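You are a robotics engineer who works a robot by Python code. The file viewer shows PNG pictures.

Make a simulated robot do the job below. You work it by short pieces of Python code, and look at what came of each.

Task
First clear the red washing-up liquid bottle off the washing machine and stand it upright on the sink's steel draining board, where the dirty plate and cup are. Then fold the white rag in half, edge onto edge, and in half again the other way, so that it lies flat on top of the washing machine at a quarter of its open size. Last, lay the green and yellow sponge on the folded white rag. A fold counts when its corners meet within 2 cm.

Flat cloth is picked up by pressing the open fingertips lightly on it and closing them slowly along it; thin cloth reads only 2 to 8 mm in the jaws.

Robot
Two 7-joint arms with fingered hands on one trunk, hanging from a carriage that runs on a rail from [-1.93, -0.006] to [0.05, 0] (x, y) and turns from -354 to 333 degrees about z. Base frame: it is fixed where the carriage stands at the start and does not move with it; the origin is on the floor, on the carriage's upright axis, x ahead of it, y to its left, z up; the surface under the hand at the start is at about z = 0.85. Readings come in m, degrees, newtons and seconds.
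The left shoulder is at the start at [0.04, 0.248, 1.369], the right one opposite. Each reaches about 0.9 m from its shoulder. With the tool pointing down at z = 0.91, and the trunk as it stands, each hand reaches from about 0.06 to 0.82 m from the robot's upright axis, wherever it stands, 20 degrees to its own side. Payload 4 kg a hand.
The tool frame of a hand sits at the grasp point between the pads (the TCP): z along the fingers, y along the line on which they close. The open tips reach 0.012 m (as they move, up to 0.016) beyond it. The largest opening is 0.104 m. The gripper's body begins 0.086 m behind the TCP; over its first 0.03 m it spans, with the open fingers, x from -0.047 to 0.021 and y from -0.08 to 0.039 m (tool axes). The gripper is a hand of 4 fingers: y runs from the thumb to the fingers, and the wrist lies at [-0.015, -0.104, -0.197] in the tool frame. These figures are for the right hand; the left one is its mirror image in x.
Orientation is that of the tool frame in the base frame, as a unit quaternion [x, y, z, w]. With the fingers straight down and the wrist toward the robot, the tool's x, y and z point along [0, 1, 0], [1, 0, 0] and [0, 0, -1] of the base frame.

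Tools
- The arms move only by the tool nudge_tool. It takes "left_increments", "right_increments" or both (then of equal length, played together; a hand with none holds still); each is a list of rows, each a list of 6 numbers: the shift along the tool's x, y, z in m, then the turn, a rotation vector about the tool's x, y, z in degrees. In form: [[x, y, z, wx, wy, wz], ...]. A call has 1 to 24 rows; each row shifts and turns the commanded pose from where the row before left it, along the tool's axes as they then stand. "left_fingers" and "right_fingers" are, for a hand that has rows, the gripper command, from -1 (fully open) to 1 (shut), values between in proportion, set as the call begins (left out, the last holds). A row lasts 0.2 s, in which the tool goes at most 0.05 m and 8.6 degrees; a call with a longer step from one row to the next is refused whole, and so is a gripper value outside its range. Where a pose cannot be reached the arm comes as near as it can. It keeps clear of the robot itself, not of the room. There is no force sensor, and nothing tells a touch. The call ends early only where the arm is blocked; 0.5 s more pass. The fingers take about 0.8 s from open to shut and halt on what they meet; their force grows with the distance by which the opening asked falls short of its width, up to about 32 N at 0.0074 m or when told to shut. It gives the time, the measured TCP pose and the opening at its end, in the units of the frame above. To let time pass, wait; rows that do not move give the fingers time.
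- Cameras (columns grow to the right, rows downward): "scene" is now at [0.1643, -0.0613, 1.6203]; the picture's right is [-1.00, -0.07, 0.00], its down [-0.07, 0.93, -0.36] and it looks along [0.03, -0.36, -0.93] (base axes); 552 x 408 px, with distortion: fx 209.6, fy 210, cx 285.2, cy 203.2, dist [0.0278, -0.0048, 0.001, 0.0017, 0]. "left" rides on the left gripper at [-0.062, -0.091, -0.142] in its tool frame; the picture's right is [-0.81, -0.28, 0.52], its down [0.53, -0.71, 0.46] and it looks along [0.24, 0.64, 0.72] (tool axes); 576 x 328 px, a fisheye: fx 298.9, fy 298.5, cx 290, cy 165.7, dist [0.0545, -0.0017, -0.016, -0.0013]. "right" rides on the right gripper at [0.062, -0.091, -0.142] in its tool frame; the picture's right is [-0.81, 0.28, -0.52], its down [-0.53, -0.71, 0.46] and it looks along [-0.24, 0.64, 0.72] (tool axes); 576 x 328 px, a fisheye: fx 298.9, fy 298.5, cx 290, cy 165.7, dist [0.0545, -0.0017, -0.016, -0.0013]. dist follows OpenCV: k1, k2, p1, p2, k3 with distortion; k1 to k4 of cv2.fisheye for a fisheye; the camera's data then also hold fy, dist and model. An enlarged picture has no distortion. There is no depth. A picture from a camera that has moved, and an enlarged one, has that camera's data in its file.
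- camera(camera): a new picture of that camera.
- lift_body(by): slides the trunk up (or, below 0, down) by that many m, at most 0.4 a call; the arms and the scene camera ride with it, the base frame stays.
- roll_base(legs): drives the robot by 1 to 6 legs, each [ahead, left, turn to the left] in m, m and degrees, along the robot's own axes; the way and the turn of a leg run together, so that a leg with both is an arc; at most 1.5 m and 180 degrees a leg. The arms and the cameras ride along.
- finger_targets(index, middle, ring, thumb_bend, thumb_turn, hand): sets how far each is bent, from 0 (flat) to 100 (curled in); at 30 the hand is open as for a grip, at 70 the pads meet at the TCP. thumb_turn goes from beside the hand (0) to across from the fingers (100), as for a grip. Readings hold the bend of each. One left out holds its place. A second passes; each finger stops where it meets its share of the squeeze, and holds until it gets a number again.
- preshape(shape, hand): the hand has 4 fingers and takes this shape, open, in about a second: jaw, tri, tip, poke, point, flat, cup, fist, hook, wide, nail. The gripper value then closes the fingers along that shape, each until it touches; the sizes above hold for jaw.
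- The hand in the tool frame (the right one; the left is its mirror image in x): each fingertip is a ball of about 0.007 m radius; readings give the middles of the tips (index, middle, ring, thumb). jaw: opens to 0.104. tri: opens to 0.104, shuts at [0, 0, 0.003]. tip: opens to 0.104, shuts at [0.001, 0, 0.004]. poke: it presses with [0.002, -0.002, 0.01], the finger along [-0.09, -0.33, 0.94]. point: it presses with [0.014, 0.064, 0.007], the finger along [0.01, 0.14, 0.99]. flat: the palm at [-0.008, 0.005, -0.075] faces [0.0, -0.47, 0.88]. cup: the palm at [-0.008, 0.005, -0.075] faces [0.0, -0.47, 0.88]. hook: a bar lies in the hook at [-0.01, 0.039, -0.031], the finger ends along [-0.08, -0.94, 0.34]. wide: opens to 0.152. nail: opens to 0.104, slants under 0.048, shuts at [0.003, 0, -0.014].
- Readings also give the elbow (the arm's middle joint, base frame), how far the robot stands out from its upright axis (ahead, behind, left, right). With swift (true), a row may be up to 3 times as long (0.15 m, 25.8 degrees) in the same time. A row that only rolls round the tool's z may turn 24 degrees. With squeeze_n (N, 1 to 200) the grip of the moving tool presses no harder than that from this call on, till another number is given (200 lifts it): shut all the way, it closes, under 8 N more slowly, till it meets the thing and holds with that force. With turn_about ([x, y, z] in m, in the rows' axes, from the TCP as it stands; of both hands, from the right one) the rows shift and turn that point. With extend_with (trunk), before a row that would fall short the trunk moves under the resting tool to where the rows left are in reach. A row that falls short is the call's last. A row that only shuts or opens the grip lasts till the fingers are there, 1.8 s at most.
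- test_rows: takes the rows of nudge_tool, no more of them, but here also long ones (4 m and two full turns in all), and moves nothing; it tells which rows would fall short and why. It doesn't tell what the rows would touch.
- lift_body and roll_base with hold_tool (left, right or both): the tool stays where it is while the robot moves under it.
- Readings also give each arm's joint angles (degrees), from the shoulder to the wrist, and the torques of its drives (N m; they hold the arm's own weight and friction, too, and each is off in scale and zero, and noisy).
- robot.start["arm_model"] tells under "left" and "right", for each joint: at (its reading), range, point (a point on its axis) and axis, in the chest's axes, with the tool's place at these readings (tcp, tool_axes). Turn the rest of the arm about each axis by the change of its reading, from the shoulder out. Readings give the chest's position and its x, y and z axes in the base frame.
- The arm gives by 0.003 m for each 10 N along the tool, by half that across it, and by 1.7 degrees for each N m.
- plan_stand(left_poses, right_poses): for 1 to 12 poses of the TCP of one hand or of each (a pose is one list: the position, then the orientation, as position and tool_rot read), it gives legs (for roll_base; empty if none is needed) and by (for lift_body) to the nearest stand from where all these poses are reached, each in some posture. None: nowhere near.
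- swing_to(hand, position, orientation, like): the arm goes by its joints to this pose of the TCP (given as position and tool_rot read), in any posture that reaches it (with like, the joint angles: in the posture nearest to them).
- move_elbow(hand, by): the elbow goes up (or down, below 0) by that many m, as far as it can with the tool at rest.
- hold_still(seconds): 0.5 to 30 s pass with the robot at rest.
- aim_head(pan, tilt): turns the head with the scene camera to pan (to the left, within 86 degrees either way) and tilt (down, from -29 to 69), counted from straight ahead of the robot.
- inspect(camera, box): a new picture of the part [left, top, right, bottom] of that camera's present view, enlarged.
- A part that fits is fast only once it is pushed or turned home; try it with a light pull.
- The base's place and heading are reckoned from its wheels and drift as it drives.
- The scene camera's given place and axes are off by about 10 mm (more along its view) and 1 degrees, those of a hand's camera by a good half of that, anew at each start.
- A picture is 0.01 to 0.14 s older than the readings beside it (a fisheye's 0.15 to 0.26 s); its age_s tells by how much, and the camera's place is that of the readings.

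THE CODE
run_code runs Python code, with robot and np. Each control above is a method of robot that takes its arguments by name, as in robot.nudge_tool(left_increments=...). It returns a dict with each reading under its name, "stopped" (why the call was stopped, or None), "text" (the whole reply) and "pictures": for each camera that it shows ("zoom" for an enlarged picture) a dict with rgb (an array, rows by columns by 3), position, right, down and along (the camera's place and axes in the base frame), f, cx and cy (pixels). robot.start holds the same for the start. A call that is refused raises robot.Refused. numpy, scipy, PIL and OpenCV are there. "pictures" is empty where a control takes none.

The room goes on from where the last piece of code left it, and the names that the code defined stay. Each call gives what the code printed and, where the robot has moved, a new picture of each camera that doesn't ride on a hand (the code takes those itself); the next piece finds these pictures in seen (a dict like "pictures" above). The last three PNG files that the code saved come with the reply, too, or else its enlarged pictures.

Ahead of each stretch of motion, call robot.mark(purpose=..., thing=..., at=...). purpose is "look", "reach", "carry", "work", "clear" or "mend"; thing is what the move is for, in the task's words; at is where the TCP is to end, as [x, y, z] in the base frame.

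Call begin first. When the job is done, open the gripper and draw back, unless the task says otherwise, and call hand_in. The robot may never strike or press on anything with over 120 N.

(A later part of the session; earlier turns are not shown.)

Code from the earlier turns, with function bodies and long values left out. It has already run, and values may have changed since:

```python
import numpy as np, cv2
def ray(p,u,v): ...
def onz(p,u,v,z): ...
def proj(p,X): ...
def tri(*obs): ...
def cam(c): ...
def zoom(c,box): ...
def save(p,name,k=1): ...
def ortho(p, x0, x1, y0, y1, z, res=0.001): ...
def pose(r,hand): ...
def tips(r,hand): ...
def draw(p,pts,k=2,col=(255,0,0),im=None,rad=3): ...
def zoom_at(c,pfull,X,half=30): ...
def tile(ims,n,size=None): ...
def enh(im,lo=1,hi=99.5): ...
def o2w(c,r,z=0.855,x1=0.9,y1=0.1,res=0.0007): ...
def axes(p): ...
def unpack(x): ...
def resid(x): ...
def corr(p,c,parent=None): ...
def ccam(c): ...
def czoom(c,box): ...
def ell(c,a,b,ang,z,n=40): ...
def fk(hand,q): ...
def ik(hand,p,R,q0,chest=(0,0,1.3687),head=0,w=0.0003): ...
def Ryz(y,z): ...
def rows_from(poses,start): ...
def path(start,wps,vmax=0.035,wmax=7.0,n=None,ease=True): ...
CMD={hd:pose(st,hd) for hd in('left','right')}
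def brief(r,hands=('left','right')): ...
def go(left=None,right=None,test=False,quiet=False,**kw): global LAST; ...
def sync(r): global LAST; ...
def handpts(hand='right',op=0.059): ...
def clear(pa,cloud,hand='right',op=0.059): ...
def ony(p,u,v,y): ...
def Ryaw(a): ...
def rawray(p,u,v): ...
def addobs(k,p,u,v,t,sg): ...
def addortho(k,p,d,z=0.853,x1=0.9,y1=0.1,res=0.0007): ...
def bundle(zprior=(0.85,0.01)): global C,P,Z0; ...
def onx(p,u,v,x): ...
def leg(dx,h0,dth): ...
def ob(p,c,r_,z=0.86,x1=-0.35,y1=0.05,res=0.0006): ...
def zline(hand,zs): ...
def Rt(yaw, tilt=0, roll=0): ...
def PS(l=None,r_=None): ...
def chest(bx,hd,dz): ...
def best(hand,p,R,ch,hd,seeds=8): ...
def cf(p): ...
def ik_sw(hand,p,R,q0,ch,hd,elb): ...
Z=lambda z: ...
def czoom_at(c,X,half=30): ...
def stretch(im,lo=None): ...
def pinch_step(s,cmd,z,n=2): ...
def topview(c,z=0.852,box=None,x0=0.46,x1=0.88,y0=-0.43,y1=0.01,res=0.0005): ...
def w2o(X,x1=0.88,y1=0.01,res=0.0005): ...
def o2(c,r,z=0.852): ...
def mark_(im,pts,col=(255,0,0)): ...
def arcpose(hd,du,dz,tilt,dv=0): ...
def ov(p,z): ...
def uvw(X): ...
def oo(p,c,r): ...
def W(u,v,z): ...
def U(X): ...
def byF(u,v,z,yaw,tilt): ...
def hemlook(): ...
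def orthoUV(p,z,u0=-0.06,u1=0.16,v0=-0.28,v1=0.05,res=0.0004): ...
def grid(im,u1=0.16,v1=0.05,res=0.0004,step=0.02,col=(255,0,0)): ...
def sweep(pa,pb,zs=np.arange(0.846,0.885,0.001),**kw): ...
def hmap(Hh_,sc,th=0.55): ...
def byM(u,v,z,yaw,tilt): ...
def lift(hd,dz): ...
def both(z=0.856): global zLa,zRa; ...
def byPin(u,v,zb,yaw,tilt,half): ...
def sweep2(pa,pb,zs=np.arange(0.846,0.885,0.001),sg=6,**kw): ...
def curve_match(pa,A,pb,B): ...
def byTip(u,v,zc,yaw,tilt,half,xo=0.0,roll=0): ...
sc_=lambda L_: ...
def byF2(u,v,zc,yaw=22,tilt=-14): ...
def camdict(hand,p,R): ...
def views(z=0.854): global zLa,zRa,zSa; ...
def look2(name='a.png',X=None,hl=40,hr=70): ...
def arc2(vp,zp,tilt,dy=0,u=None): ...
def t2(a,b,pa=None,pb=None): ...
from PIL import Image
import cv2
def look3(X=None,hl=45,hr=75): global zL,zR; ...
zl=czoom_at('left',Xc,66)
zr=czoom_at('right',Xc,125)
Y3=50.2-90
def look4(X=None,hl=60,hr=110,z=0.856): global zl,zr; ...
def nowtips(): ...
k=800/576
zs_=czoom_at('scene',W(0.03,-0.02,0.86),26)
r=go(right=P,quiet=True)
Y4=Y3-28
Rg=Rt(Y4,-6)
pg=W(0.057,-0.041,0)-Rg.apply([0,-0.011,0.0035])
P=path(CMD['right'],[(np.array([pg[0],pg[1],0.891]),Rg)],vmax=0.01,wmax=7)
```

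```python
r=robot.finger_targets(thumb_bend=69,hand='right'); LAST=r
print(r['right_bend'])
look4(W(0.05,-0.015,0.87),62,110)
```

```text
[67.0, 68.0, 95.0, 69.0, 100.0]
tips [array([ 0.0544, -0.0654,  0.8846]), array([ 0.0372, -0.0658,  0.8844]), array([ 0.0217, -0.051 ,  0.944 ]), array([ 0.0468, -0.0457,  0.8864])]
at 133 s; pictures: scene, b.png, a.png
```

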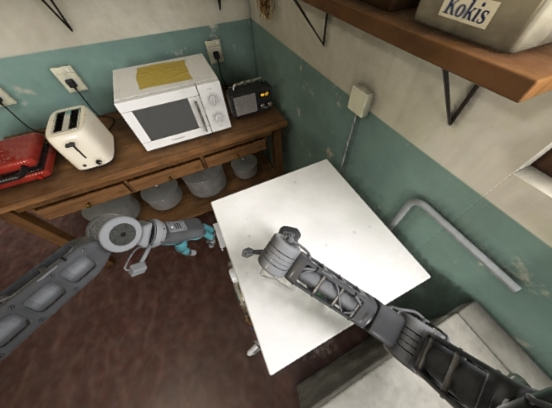

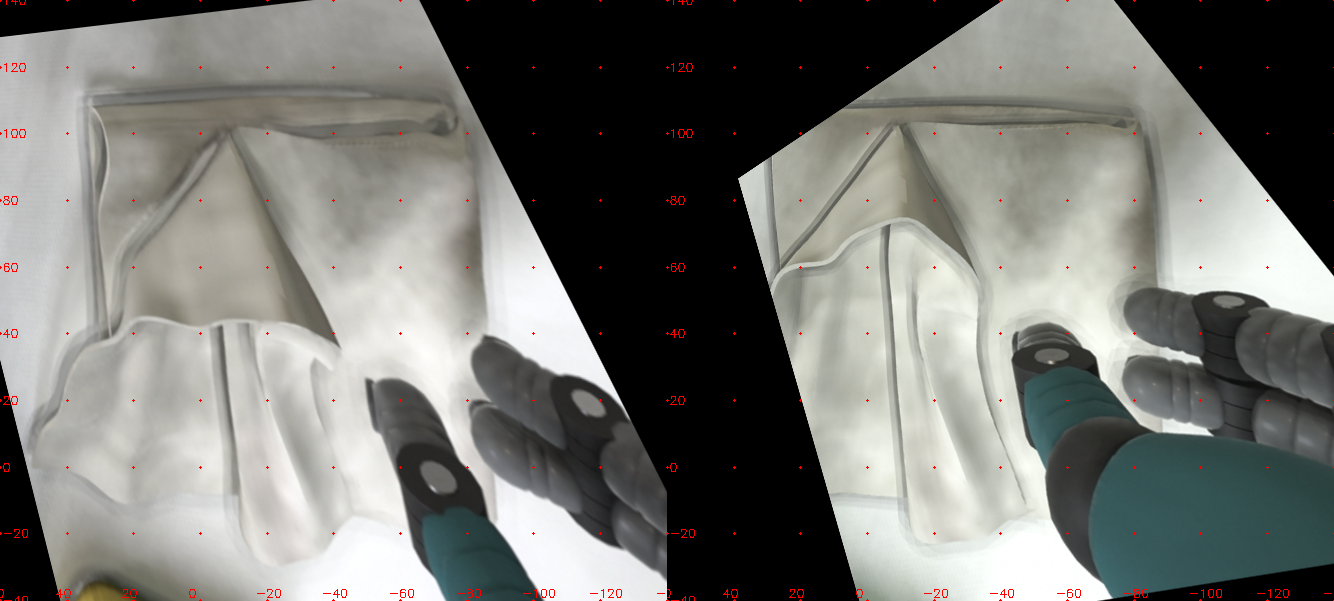

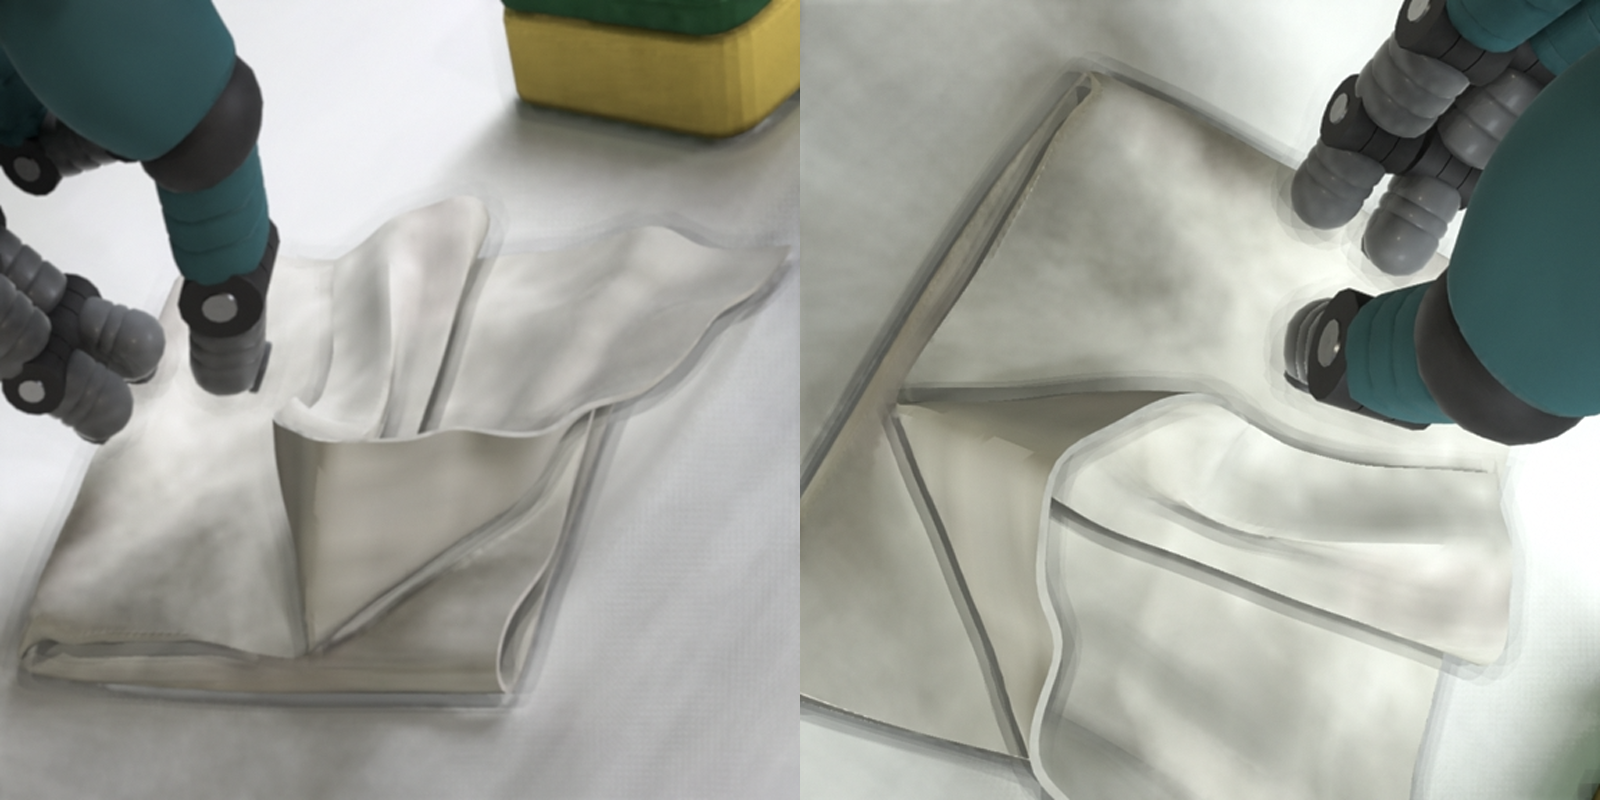

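```python
pg=W(0.056,-0.040,0)-Rg.apply([0,-0.010,0.0035])
Rm=Rt(Y3-22,-5)
P=path(CMD['right'],[(np.array([pg[0],pg[1],0.880]),Rm),(np.array([pg[0],pg[1],0.871]),Rg),(np.array([pg[0],pg[1],0.866]),Rg)],vmax=0.006,wmax=7)
print(len(P))
r=go(right=P+[P[-1]])
print([np.round(U(t),4) for t in tips(LAST,'right')])
r=robot.finger_targets(thumb_bend=44,hand='right'); LAST=r
print(r['stopped'],r['right_bend'],r['right_width'],r['right_position'])
look4(W(0.055,-0.015,0.87),62,120)
```

```text
7
t 135.0 stopped None base [0.0483, 0.0002, -4.4] chest [0.0434, 0.0001, 1.2693]
right [ 0.5222 -0.1508  0.8664] err [-0.002   0.      0.0004] 0.23 w 0.0064 q [17.2, 0.8, -32.6, 98.8, -23.1, -113.6, 84.9] elbow [0.1844, -0.2484, 0.9641]
[array([ 0.0526, -0.0595,  0.8614]), array([ 0.0373, -0.0518,  0.8612]), array([ 0.0287, -0.0347,  0.9216]), array([ 0.0551, -0.0387,  0.8645])]
None [67.0, 68.0, 95.0, 47.0, 100.0] 0.0378 [0.5221, -0.1509, 0.8664]
tips [array([ 0.0525, -0.0595,  0.8614]), array([ 0.0371, -0.0518,  0.8612]), array([ 0.0286, -0.0347,  0.9216]), array([ 0.0648, -0.009 ,  0.8682])]
at 136 s; pictures: scene, b.png, a.png
```

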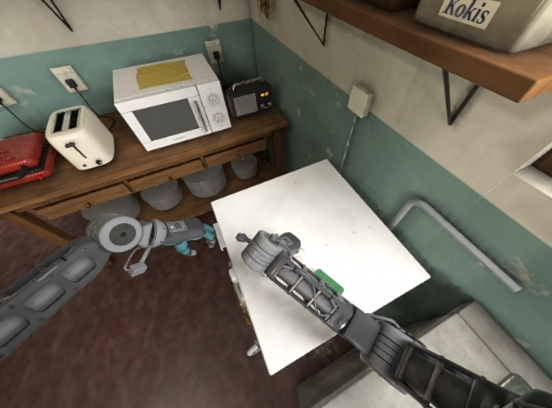

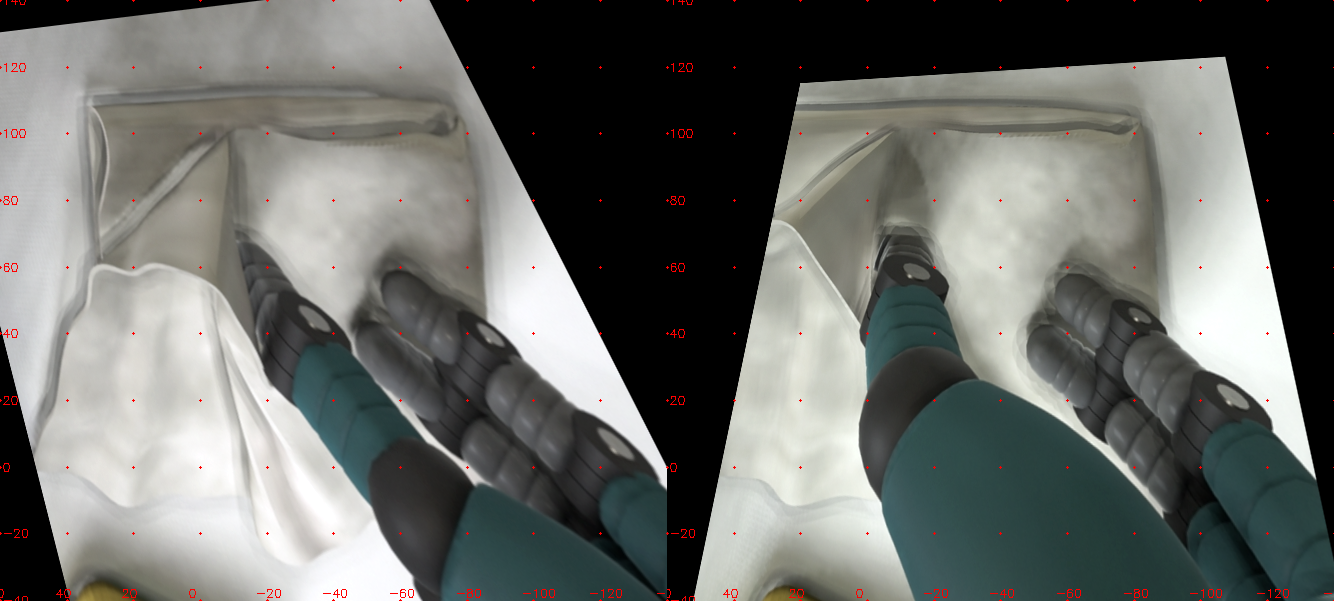

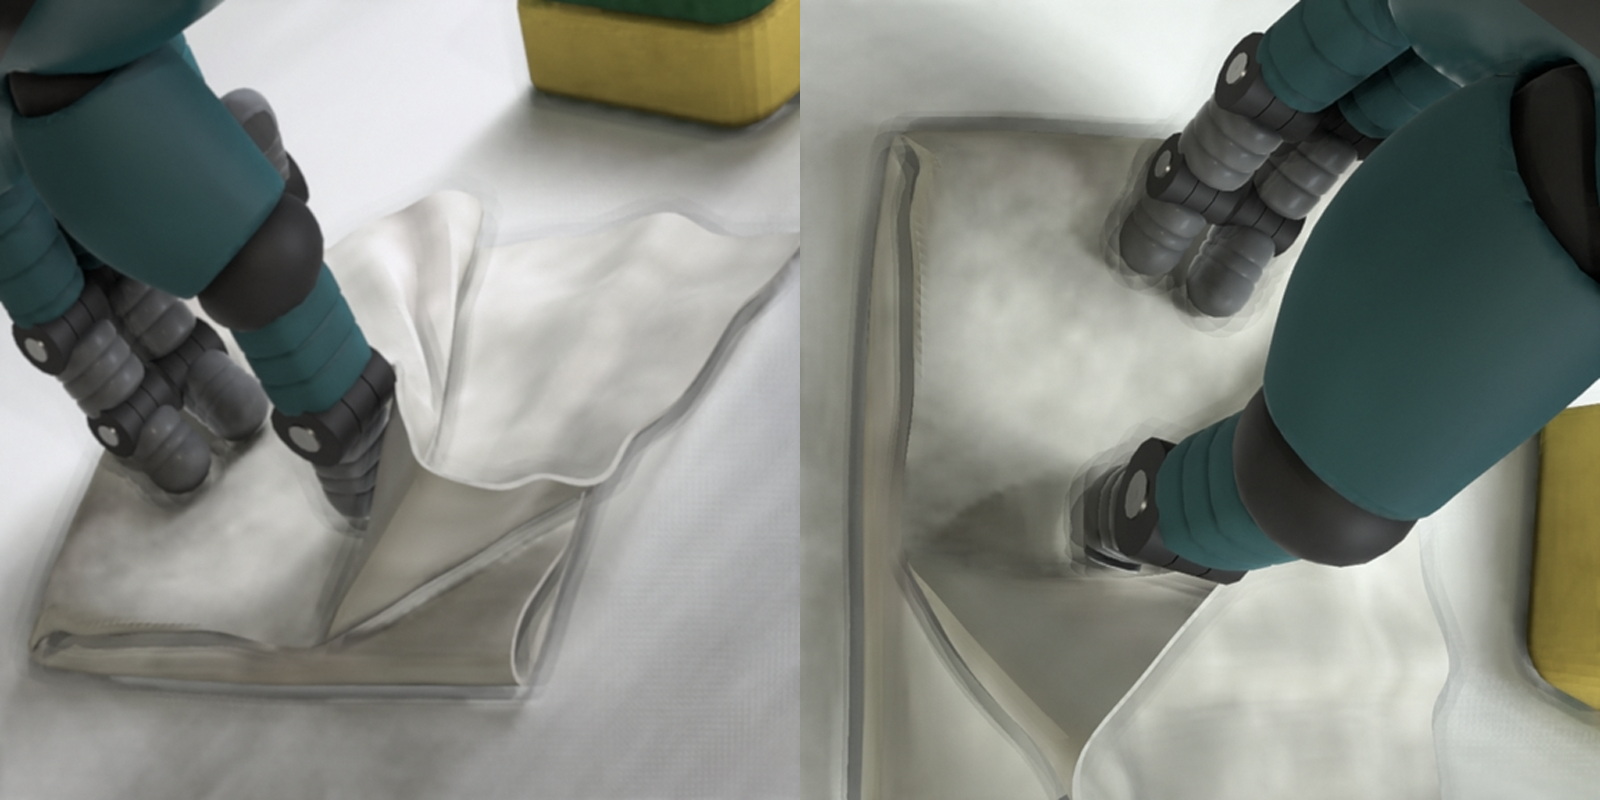

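```python
r=robot.finger_targets(thumb_bend=20,hand='right'); LAST=r
print(r['stopped'],r['right_bend'],r['right_width'],r['right_position'])
look4(W(0.055,-0.01,0.87),64,125)
```

```text
None [67.0, 68.0, 95.0, 23.0, 100.0] 0.0629 [0.5221, -0.1509, 0.8664]
tips [array([ 0.0525, -0.0595,  0.8614]), array([ 0.0371, -0.0518,  0.8612]), array([ 0.0286, -0.0347,  0.9216]), array([0.0734, 0.0141, 0.8751])]
at 137 s; pictures: scene, b.png, a.png
```

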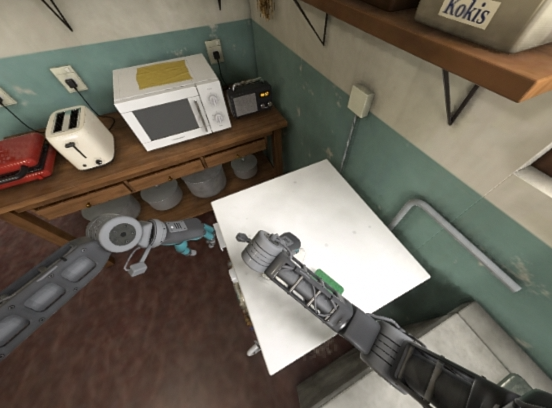

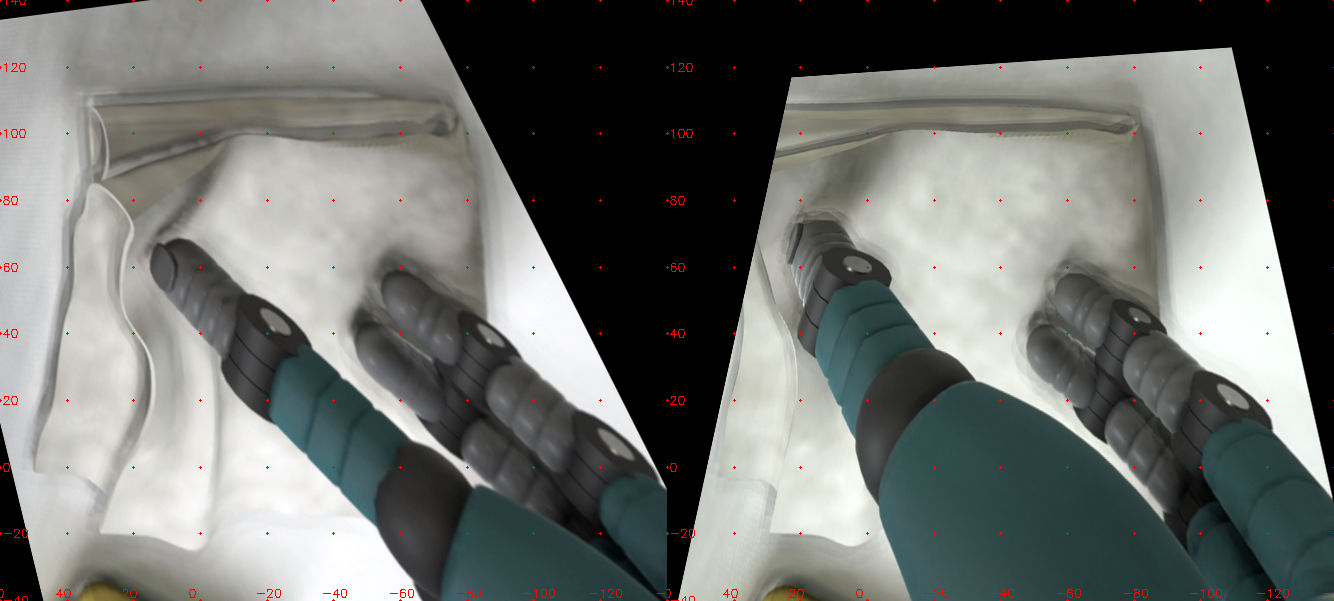

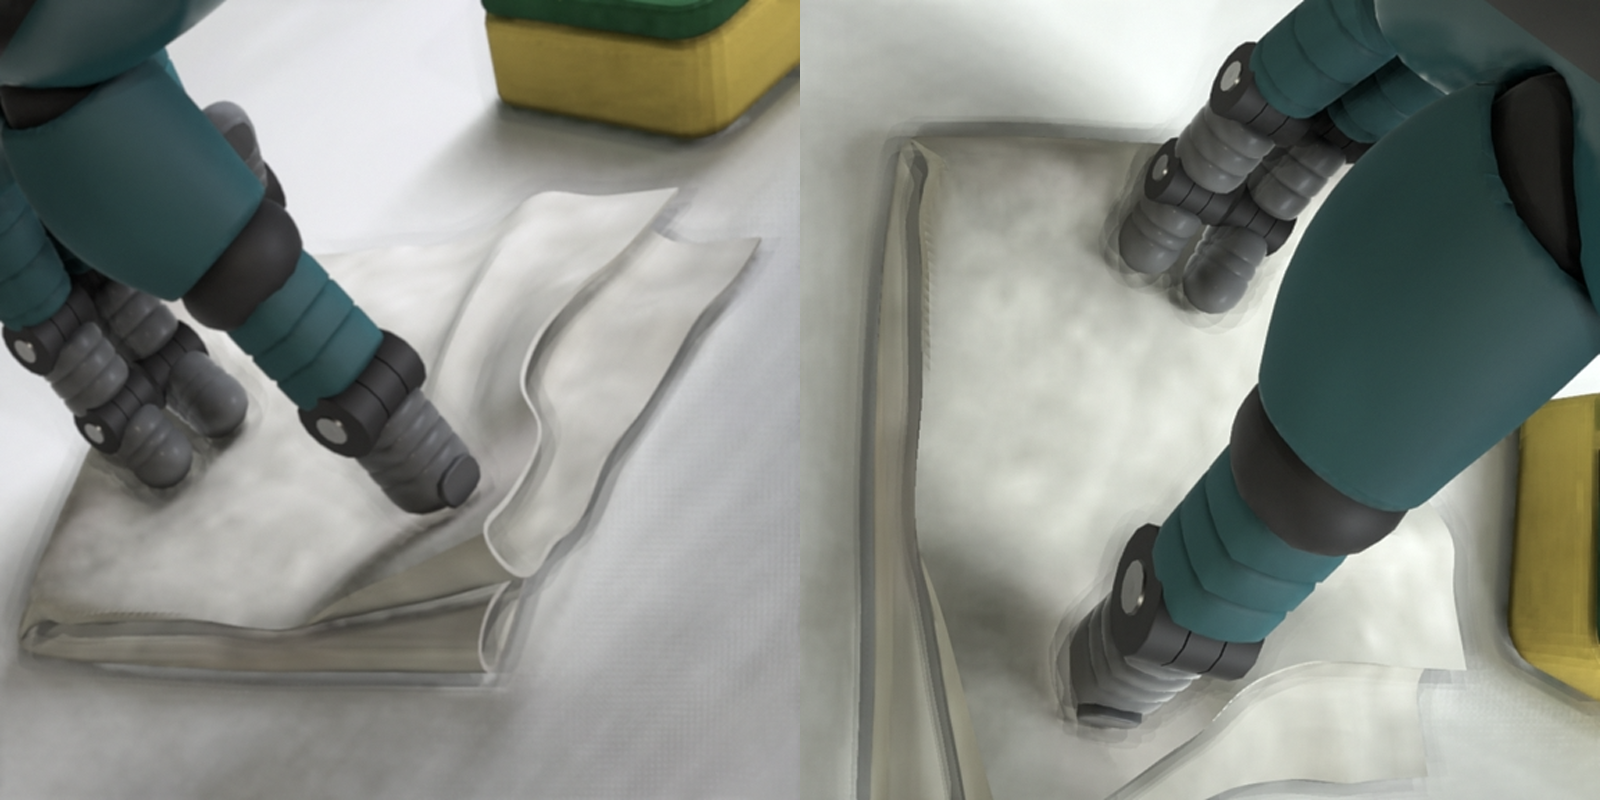

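```python
Xc=W(0.0,0.03,0.858)
zl3=czoom_at('left',Xc,30); zr3=czoom_at('right',Xc,60); zs3=czoom_at('scene',Xc,14)
Image.fromarray(np.hstack([cv2.resize(p['rgb'],(800,800),interpolation=cv2.INTER_CUBIC) for p in (zl3,zr3)])).save('a.png')
Image.fromarray(cv2.resize(zs3['rgb'],(600,600),interpolation=cv2.INTER_CUBIC)).save('c.png')
for nm,a,b in [('F2',(677,188),(665,670)),('F1',(760,238),(625,778))]:
    X=tri((zl,a[0]/k,a[1]/k),(zr,b[0]/k,b[1]/k)); print(nm,U(X[0]),X[1])
```

```text
F2 [-0.0205  0.0297  0.8551] [0.0001, 0.0001]
F1 [-0.0085  0.0478  0.8496] [0.0002, 0.0002]
at 137 s; pictures: a.png, c.png
```

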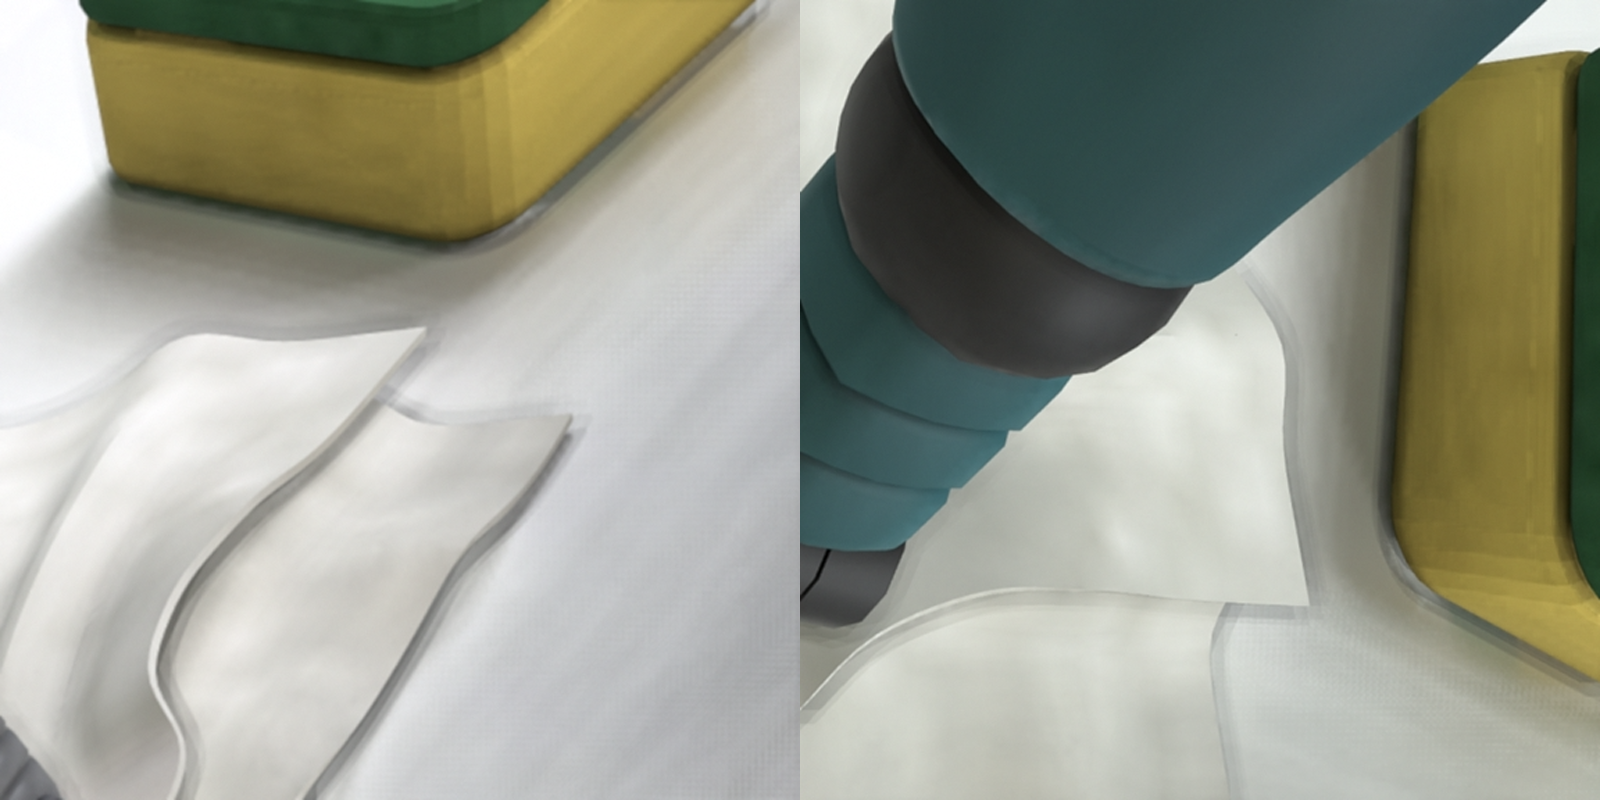

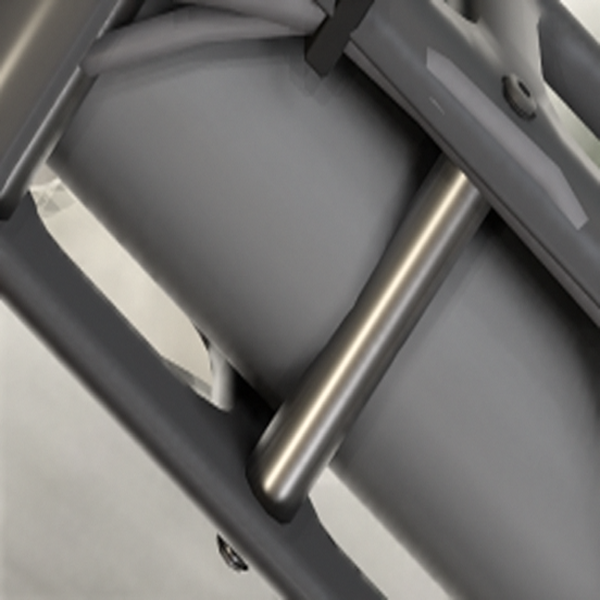

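```python
p0,R0=CMD['right']
wps=[(p0+np.array([0,0,0.012]),R0),(W(0.040,-0.040,0.897),Rt(Y4+2,2)),(W(0.022,-0.020,0.905),Rt(Y4+3,8))]
P=path(CMD['right'],wps,vmax=0.014,wmax=5)
go(right=P,test=True)
```

```text
every row is in reach
right fingertips at the last pose, as now bent (base frame): [[0.493, -0.161, 0.901], [0.478, -0.168, 0.901], [0.453, -0.152, 0.957], [0.446, -0.099, 0.897]]
at 137 s; pictures: scene
```

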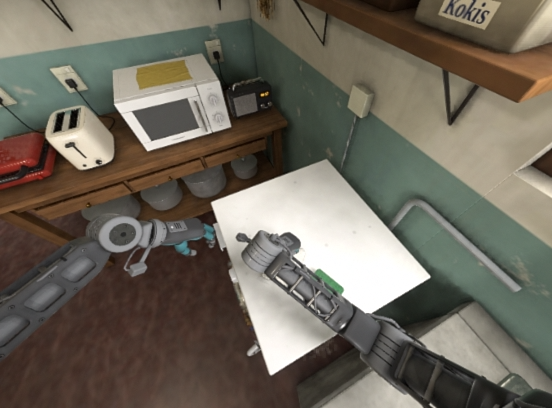

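```python
p0,R0=CMD['right']
wps=[(p0+np.array([0,0,0.012]),R0),(p0+np.array([0,0,0.040]),Rt(Y4+8,0))]
P=path(CMD['right'],wps,vmax=0.012,wmax=5)
r=go(right=P+[P[-1]])
def look5(X=None,hl=70,hr=115,z=0.854):
    global zl,zr
    X=W(0.05,-0.015,0.86) if X is None else X
    zl=czoom_at('left',X,hl); zr=czoom_at('right',X,hr)
    kw=dict(u0=-0.05,u1=0.14,v0=-0.11,v1=0.08,res=0.00025)
    Image.fromarray(np.hstack([grid(stretch(orthoUV(p,z,**kw)),0.14,0.08,0.00025) for p in (zl,zr)])).save('b.png')
    Image.fromarray(np.hstack([cv2.resize(zl['rgb'],(800,800),interpolation=cv2.INTER_CUBIC),cv2.resize(zr['rgb'],(800,800),interpolation=cv2.INTER_CUBIC)])).save('a.png')
    print('tips',[np.round(U(t),4) for t in tips(LAST,'right')],'cams',U(zl['position']),U(zr['position']))
look5()
```

```text
t 138.1 stopped None base [0.0483, 0.0002, -4.5] chest [0.0434, -0.0, 1.2694]
right [ 0.5225 -0.1517  0.9042] err [-0.0017 -0.0009 -0.0018] 0.42 w 0.0634 q [18.4, 3.0, -36.7, 104.5, -26.7, -115.1, 77.9] elbow [0.1913, -0.2573, 0.9695]
tips [array([ 0.0536, -0.0604,  0.9003]), array([ 0.0373, -0.0548,  0.9   ]), array([ 0.0286, -0.0326,  0.9588]), array([0.0647, 0.0164, 0.9054])] cams [0.2876 0.1292 1.0961] [0.1384 0.0115 1.04  ]
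at 138 s; pictures: scene, b.png, a.png
```

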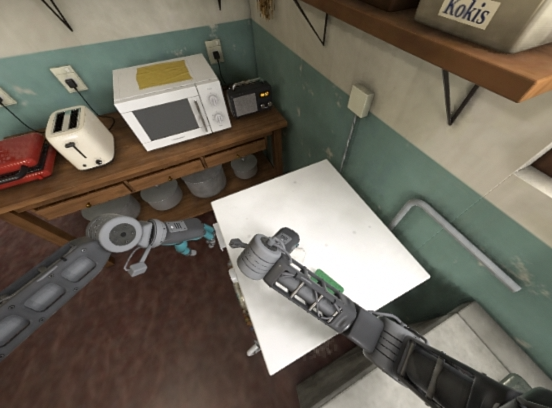

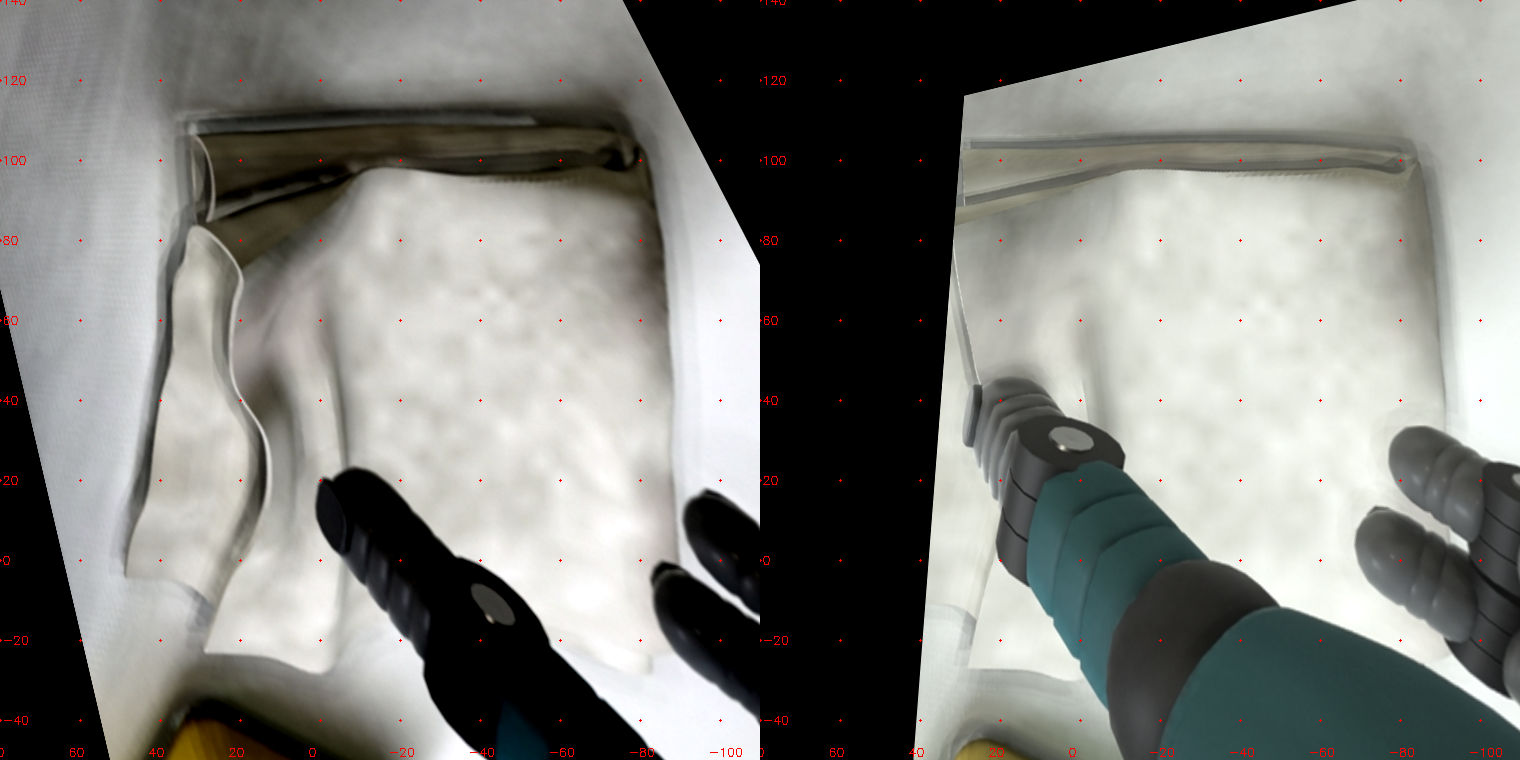

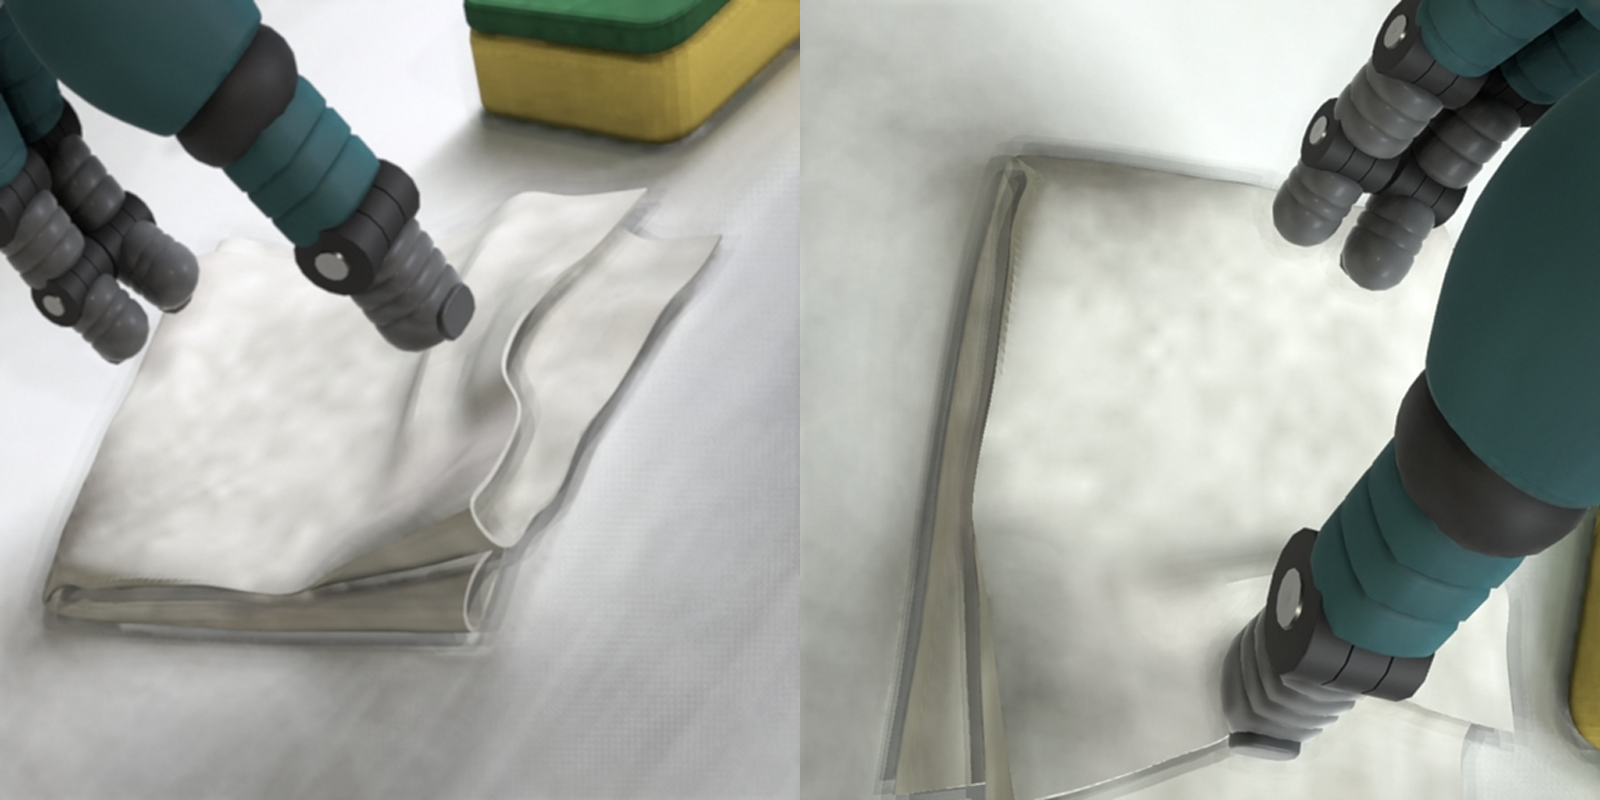

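```python
TH=np.array(LAST['right_fingertips'][3]); print(TH)
Y5=-55; R5=Rt(Y5,19)
def byTh(u,v,z,R=None):
    R=R5 if R is None else R
    return (W(u,v,z)-R.apply(TH),R)
wps=[byTh(0.058,0.012,0.890,Rt(Y5,12)),byTh(0.057,0.011,0.876),byTh(0.060,0.012,0.869),byTh(0.076,0.018,0.868)]
P=path(CMD['right'],wps,vmax=0.009,wmax=5)
print(len(P))
go(right=P+[byTh(0.09,0.024,0.868),byTh(0.09,0.024,0.89),byTh(0.04,0.04,0.89),byTh(0.0,0.043,0.88),byTh(0.0,0.043,0.859),byTh(-0.01,0.034,0.859)],test=True)
```

```text
[-0.0079 -0.0661 -0.0017]
9
every row is in reach
right fingertips at the last pose, as now bent (base frame): [[0.475, -0.196, 0.877], [0.461, -0.206, 0.877], [0.428, -0.186, 0.928], [0.42, -0.145, 0.858]]
at 138 s; pictures: scene
```

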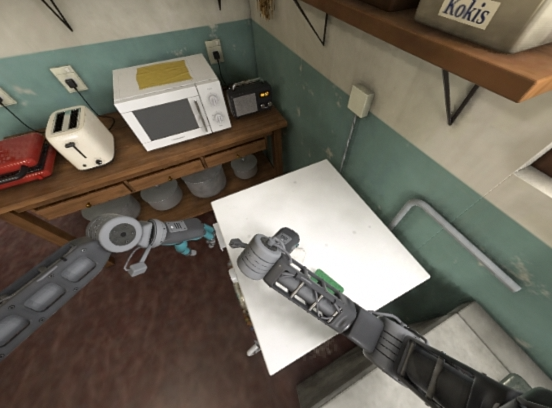

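```python
robot.mark(purpose='mend',thing='white rag',at=[float(x) for x in P[-1][0]])
r=go(right=P+[P[-1]])
look5(hr=130)
```

```text
t 140.4 stopped None base [0.0483, 0.0002, -4.4] chest [0.0434, 0.0001, 1.2694]
right [ 0.5304 -0.1366  0.8873] err [-0.0008 -0.0007 -0.0006] 0.4 w 0.0634 q [18.8, 4.9, -49.8, 98.5, -41.1, -109.9, 83.5] elbow [0.186, -0.264, 0.9677]
tips [array([ 0.071 , -0.0571,  0.8868]), array([ 0.0543, -0.053 ,  0.8866]), array([ 0.0483, -0.0143,  0.9364]), array([0.0751, 0.0181, 0.8673])] cams [0.2877 0.1292 1.0962] [0.1604 0.06   0.987 ]
at 140 s; pictures: scene, b.png, a.png
```

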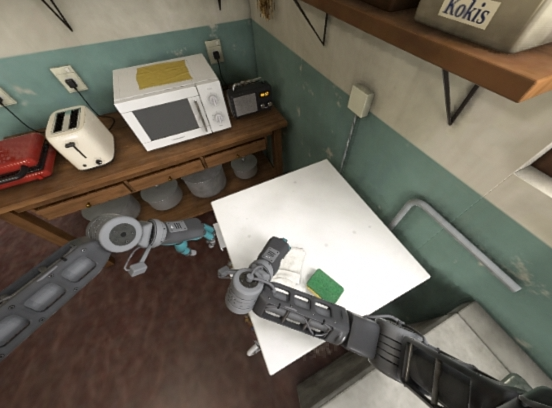

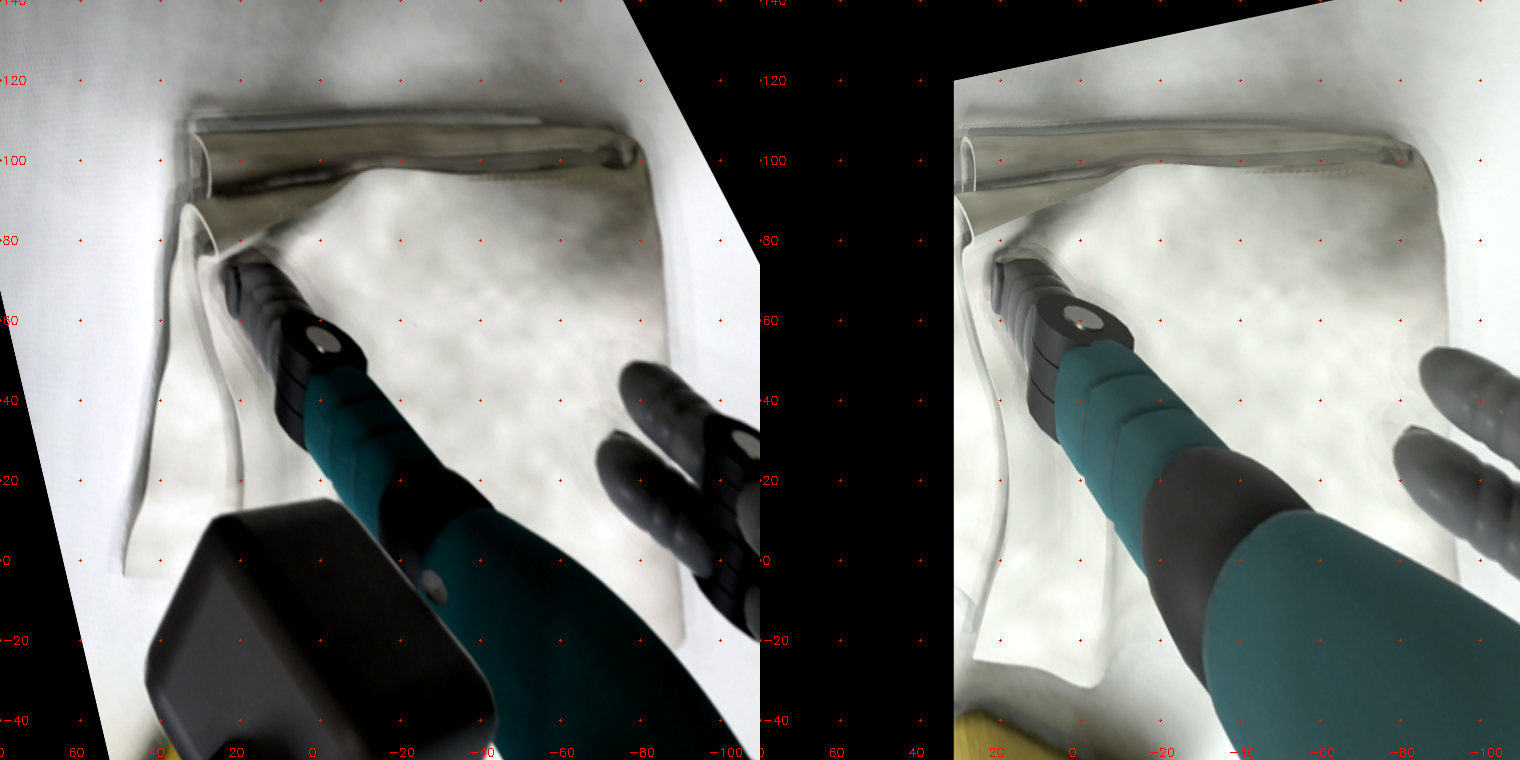

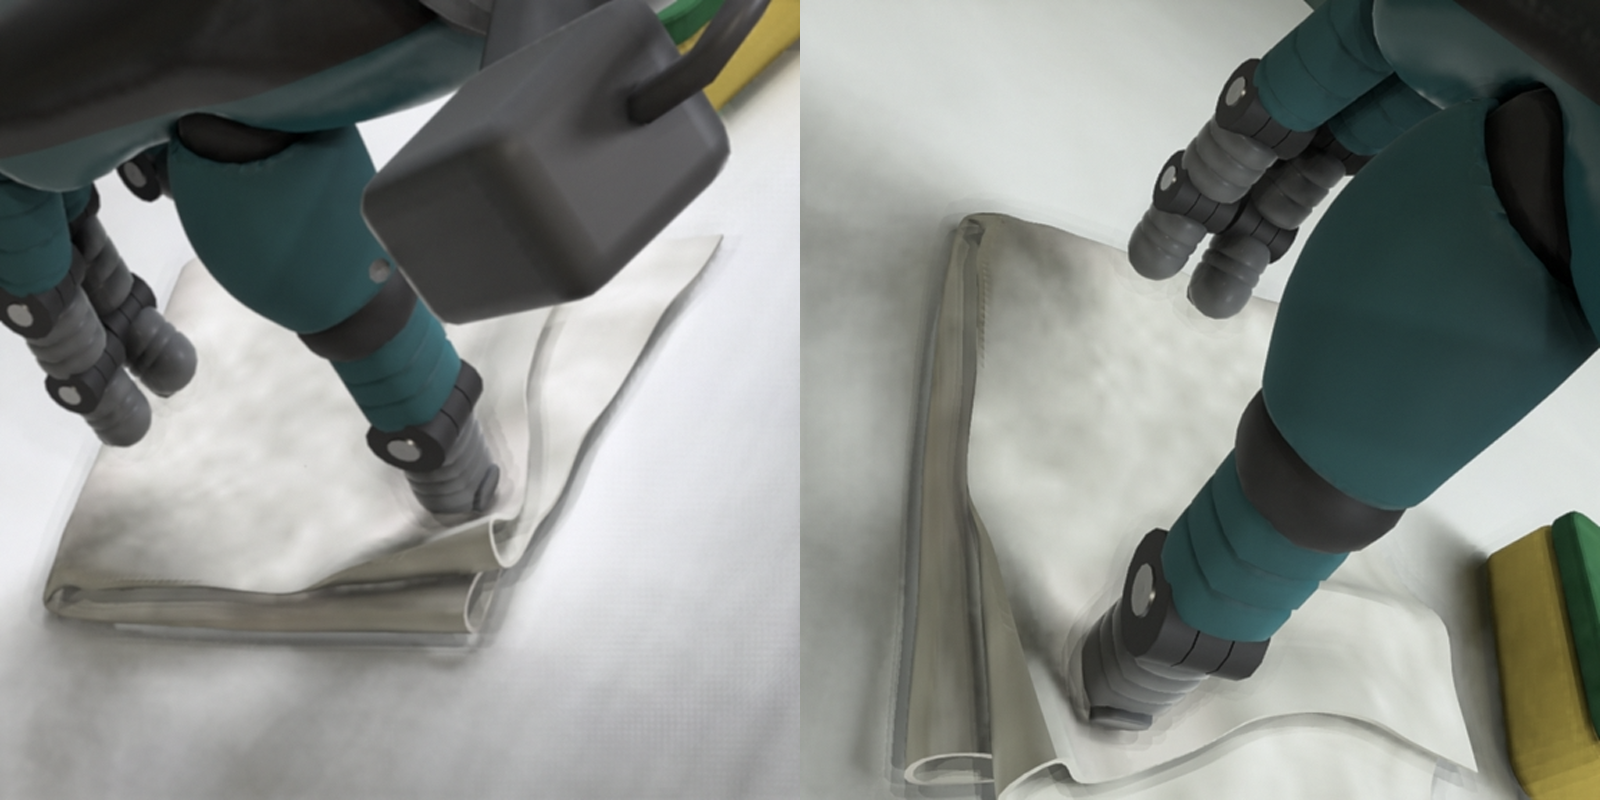

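```python
P=[byTh(0.080,0.0195,0.8672),byTh(0.085,0.021,0.8668),byTh(0.090,0.0225,0.8668)]
r=go(right=P+[P[-1]])
def look6(z=0.854):
    global zl,zr,zs_
    X=W(0.05,-0.015,0.86)
    zl=czoom_at('left',X,70); zr=czoom_at('right',X,140); zs_=czoom_at('scene',X,36)
    kw=dict(u0=-0.05,u1=0.14,v0=-0.11,v1=0.08,res=0.00025)
    Image.fromarray(np.hstack([grid(stretch(orthoUV(p,z,**kw)),0.14,0.08,0.00025) for p in (zl,zs_)])).save('b.png')
    Image.fromarray(np.hstack([cv2.resize(zl['rgb'],(800,800),interpolation=cv2.INTER_CUBIC),cv2.resize(zr['rgb'],(800,800),interpolation=cv2.INTER_CUBIC)])).save('a.png')
    print('tips',[np.round(U(t),4) for t in tips(LAST,'right')])
look6()
```

```text
t 141.4 stopped None base [0.0483, 0.0002, -4.4] chest [0.0434, 0.0002, 1.2694]
right [ 0.536  -0.1231  0.886 ] err [-0.0007 -0.0008 -0.0007] 0.42 w 0.0634 q [19.8, 2.6, -50.2, 95.7, -41.6, -109.8, 84.1] elbow [0.1939, -0.2522, 0.9682]
tips [array([ 0.085 , -0.0527,  0.8855]), array([ 0.0683, -0.0487,  0.8853]), array([ 0.0622, -0.0101,  0.9352]), array([0.089 , 0.0225, 0.8661])]
at 141 s; pictures: scene, b.png, a.png
```

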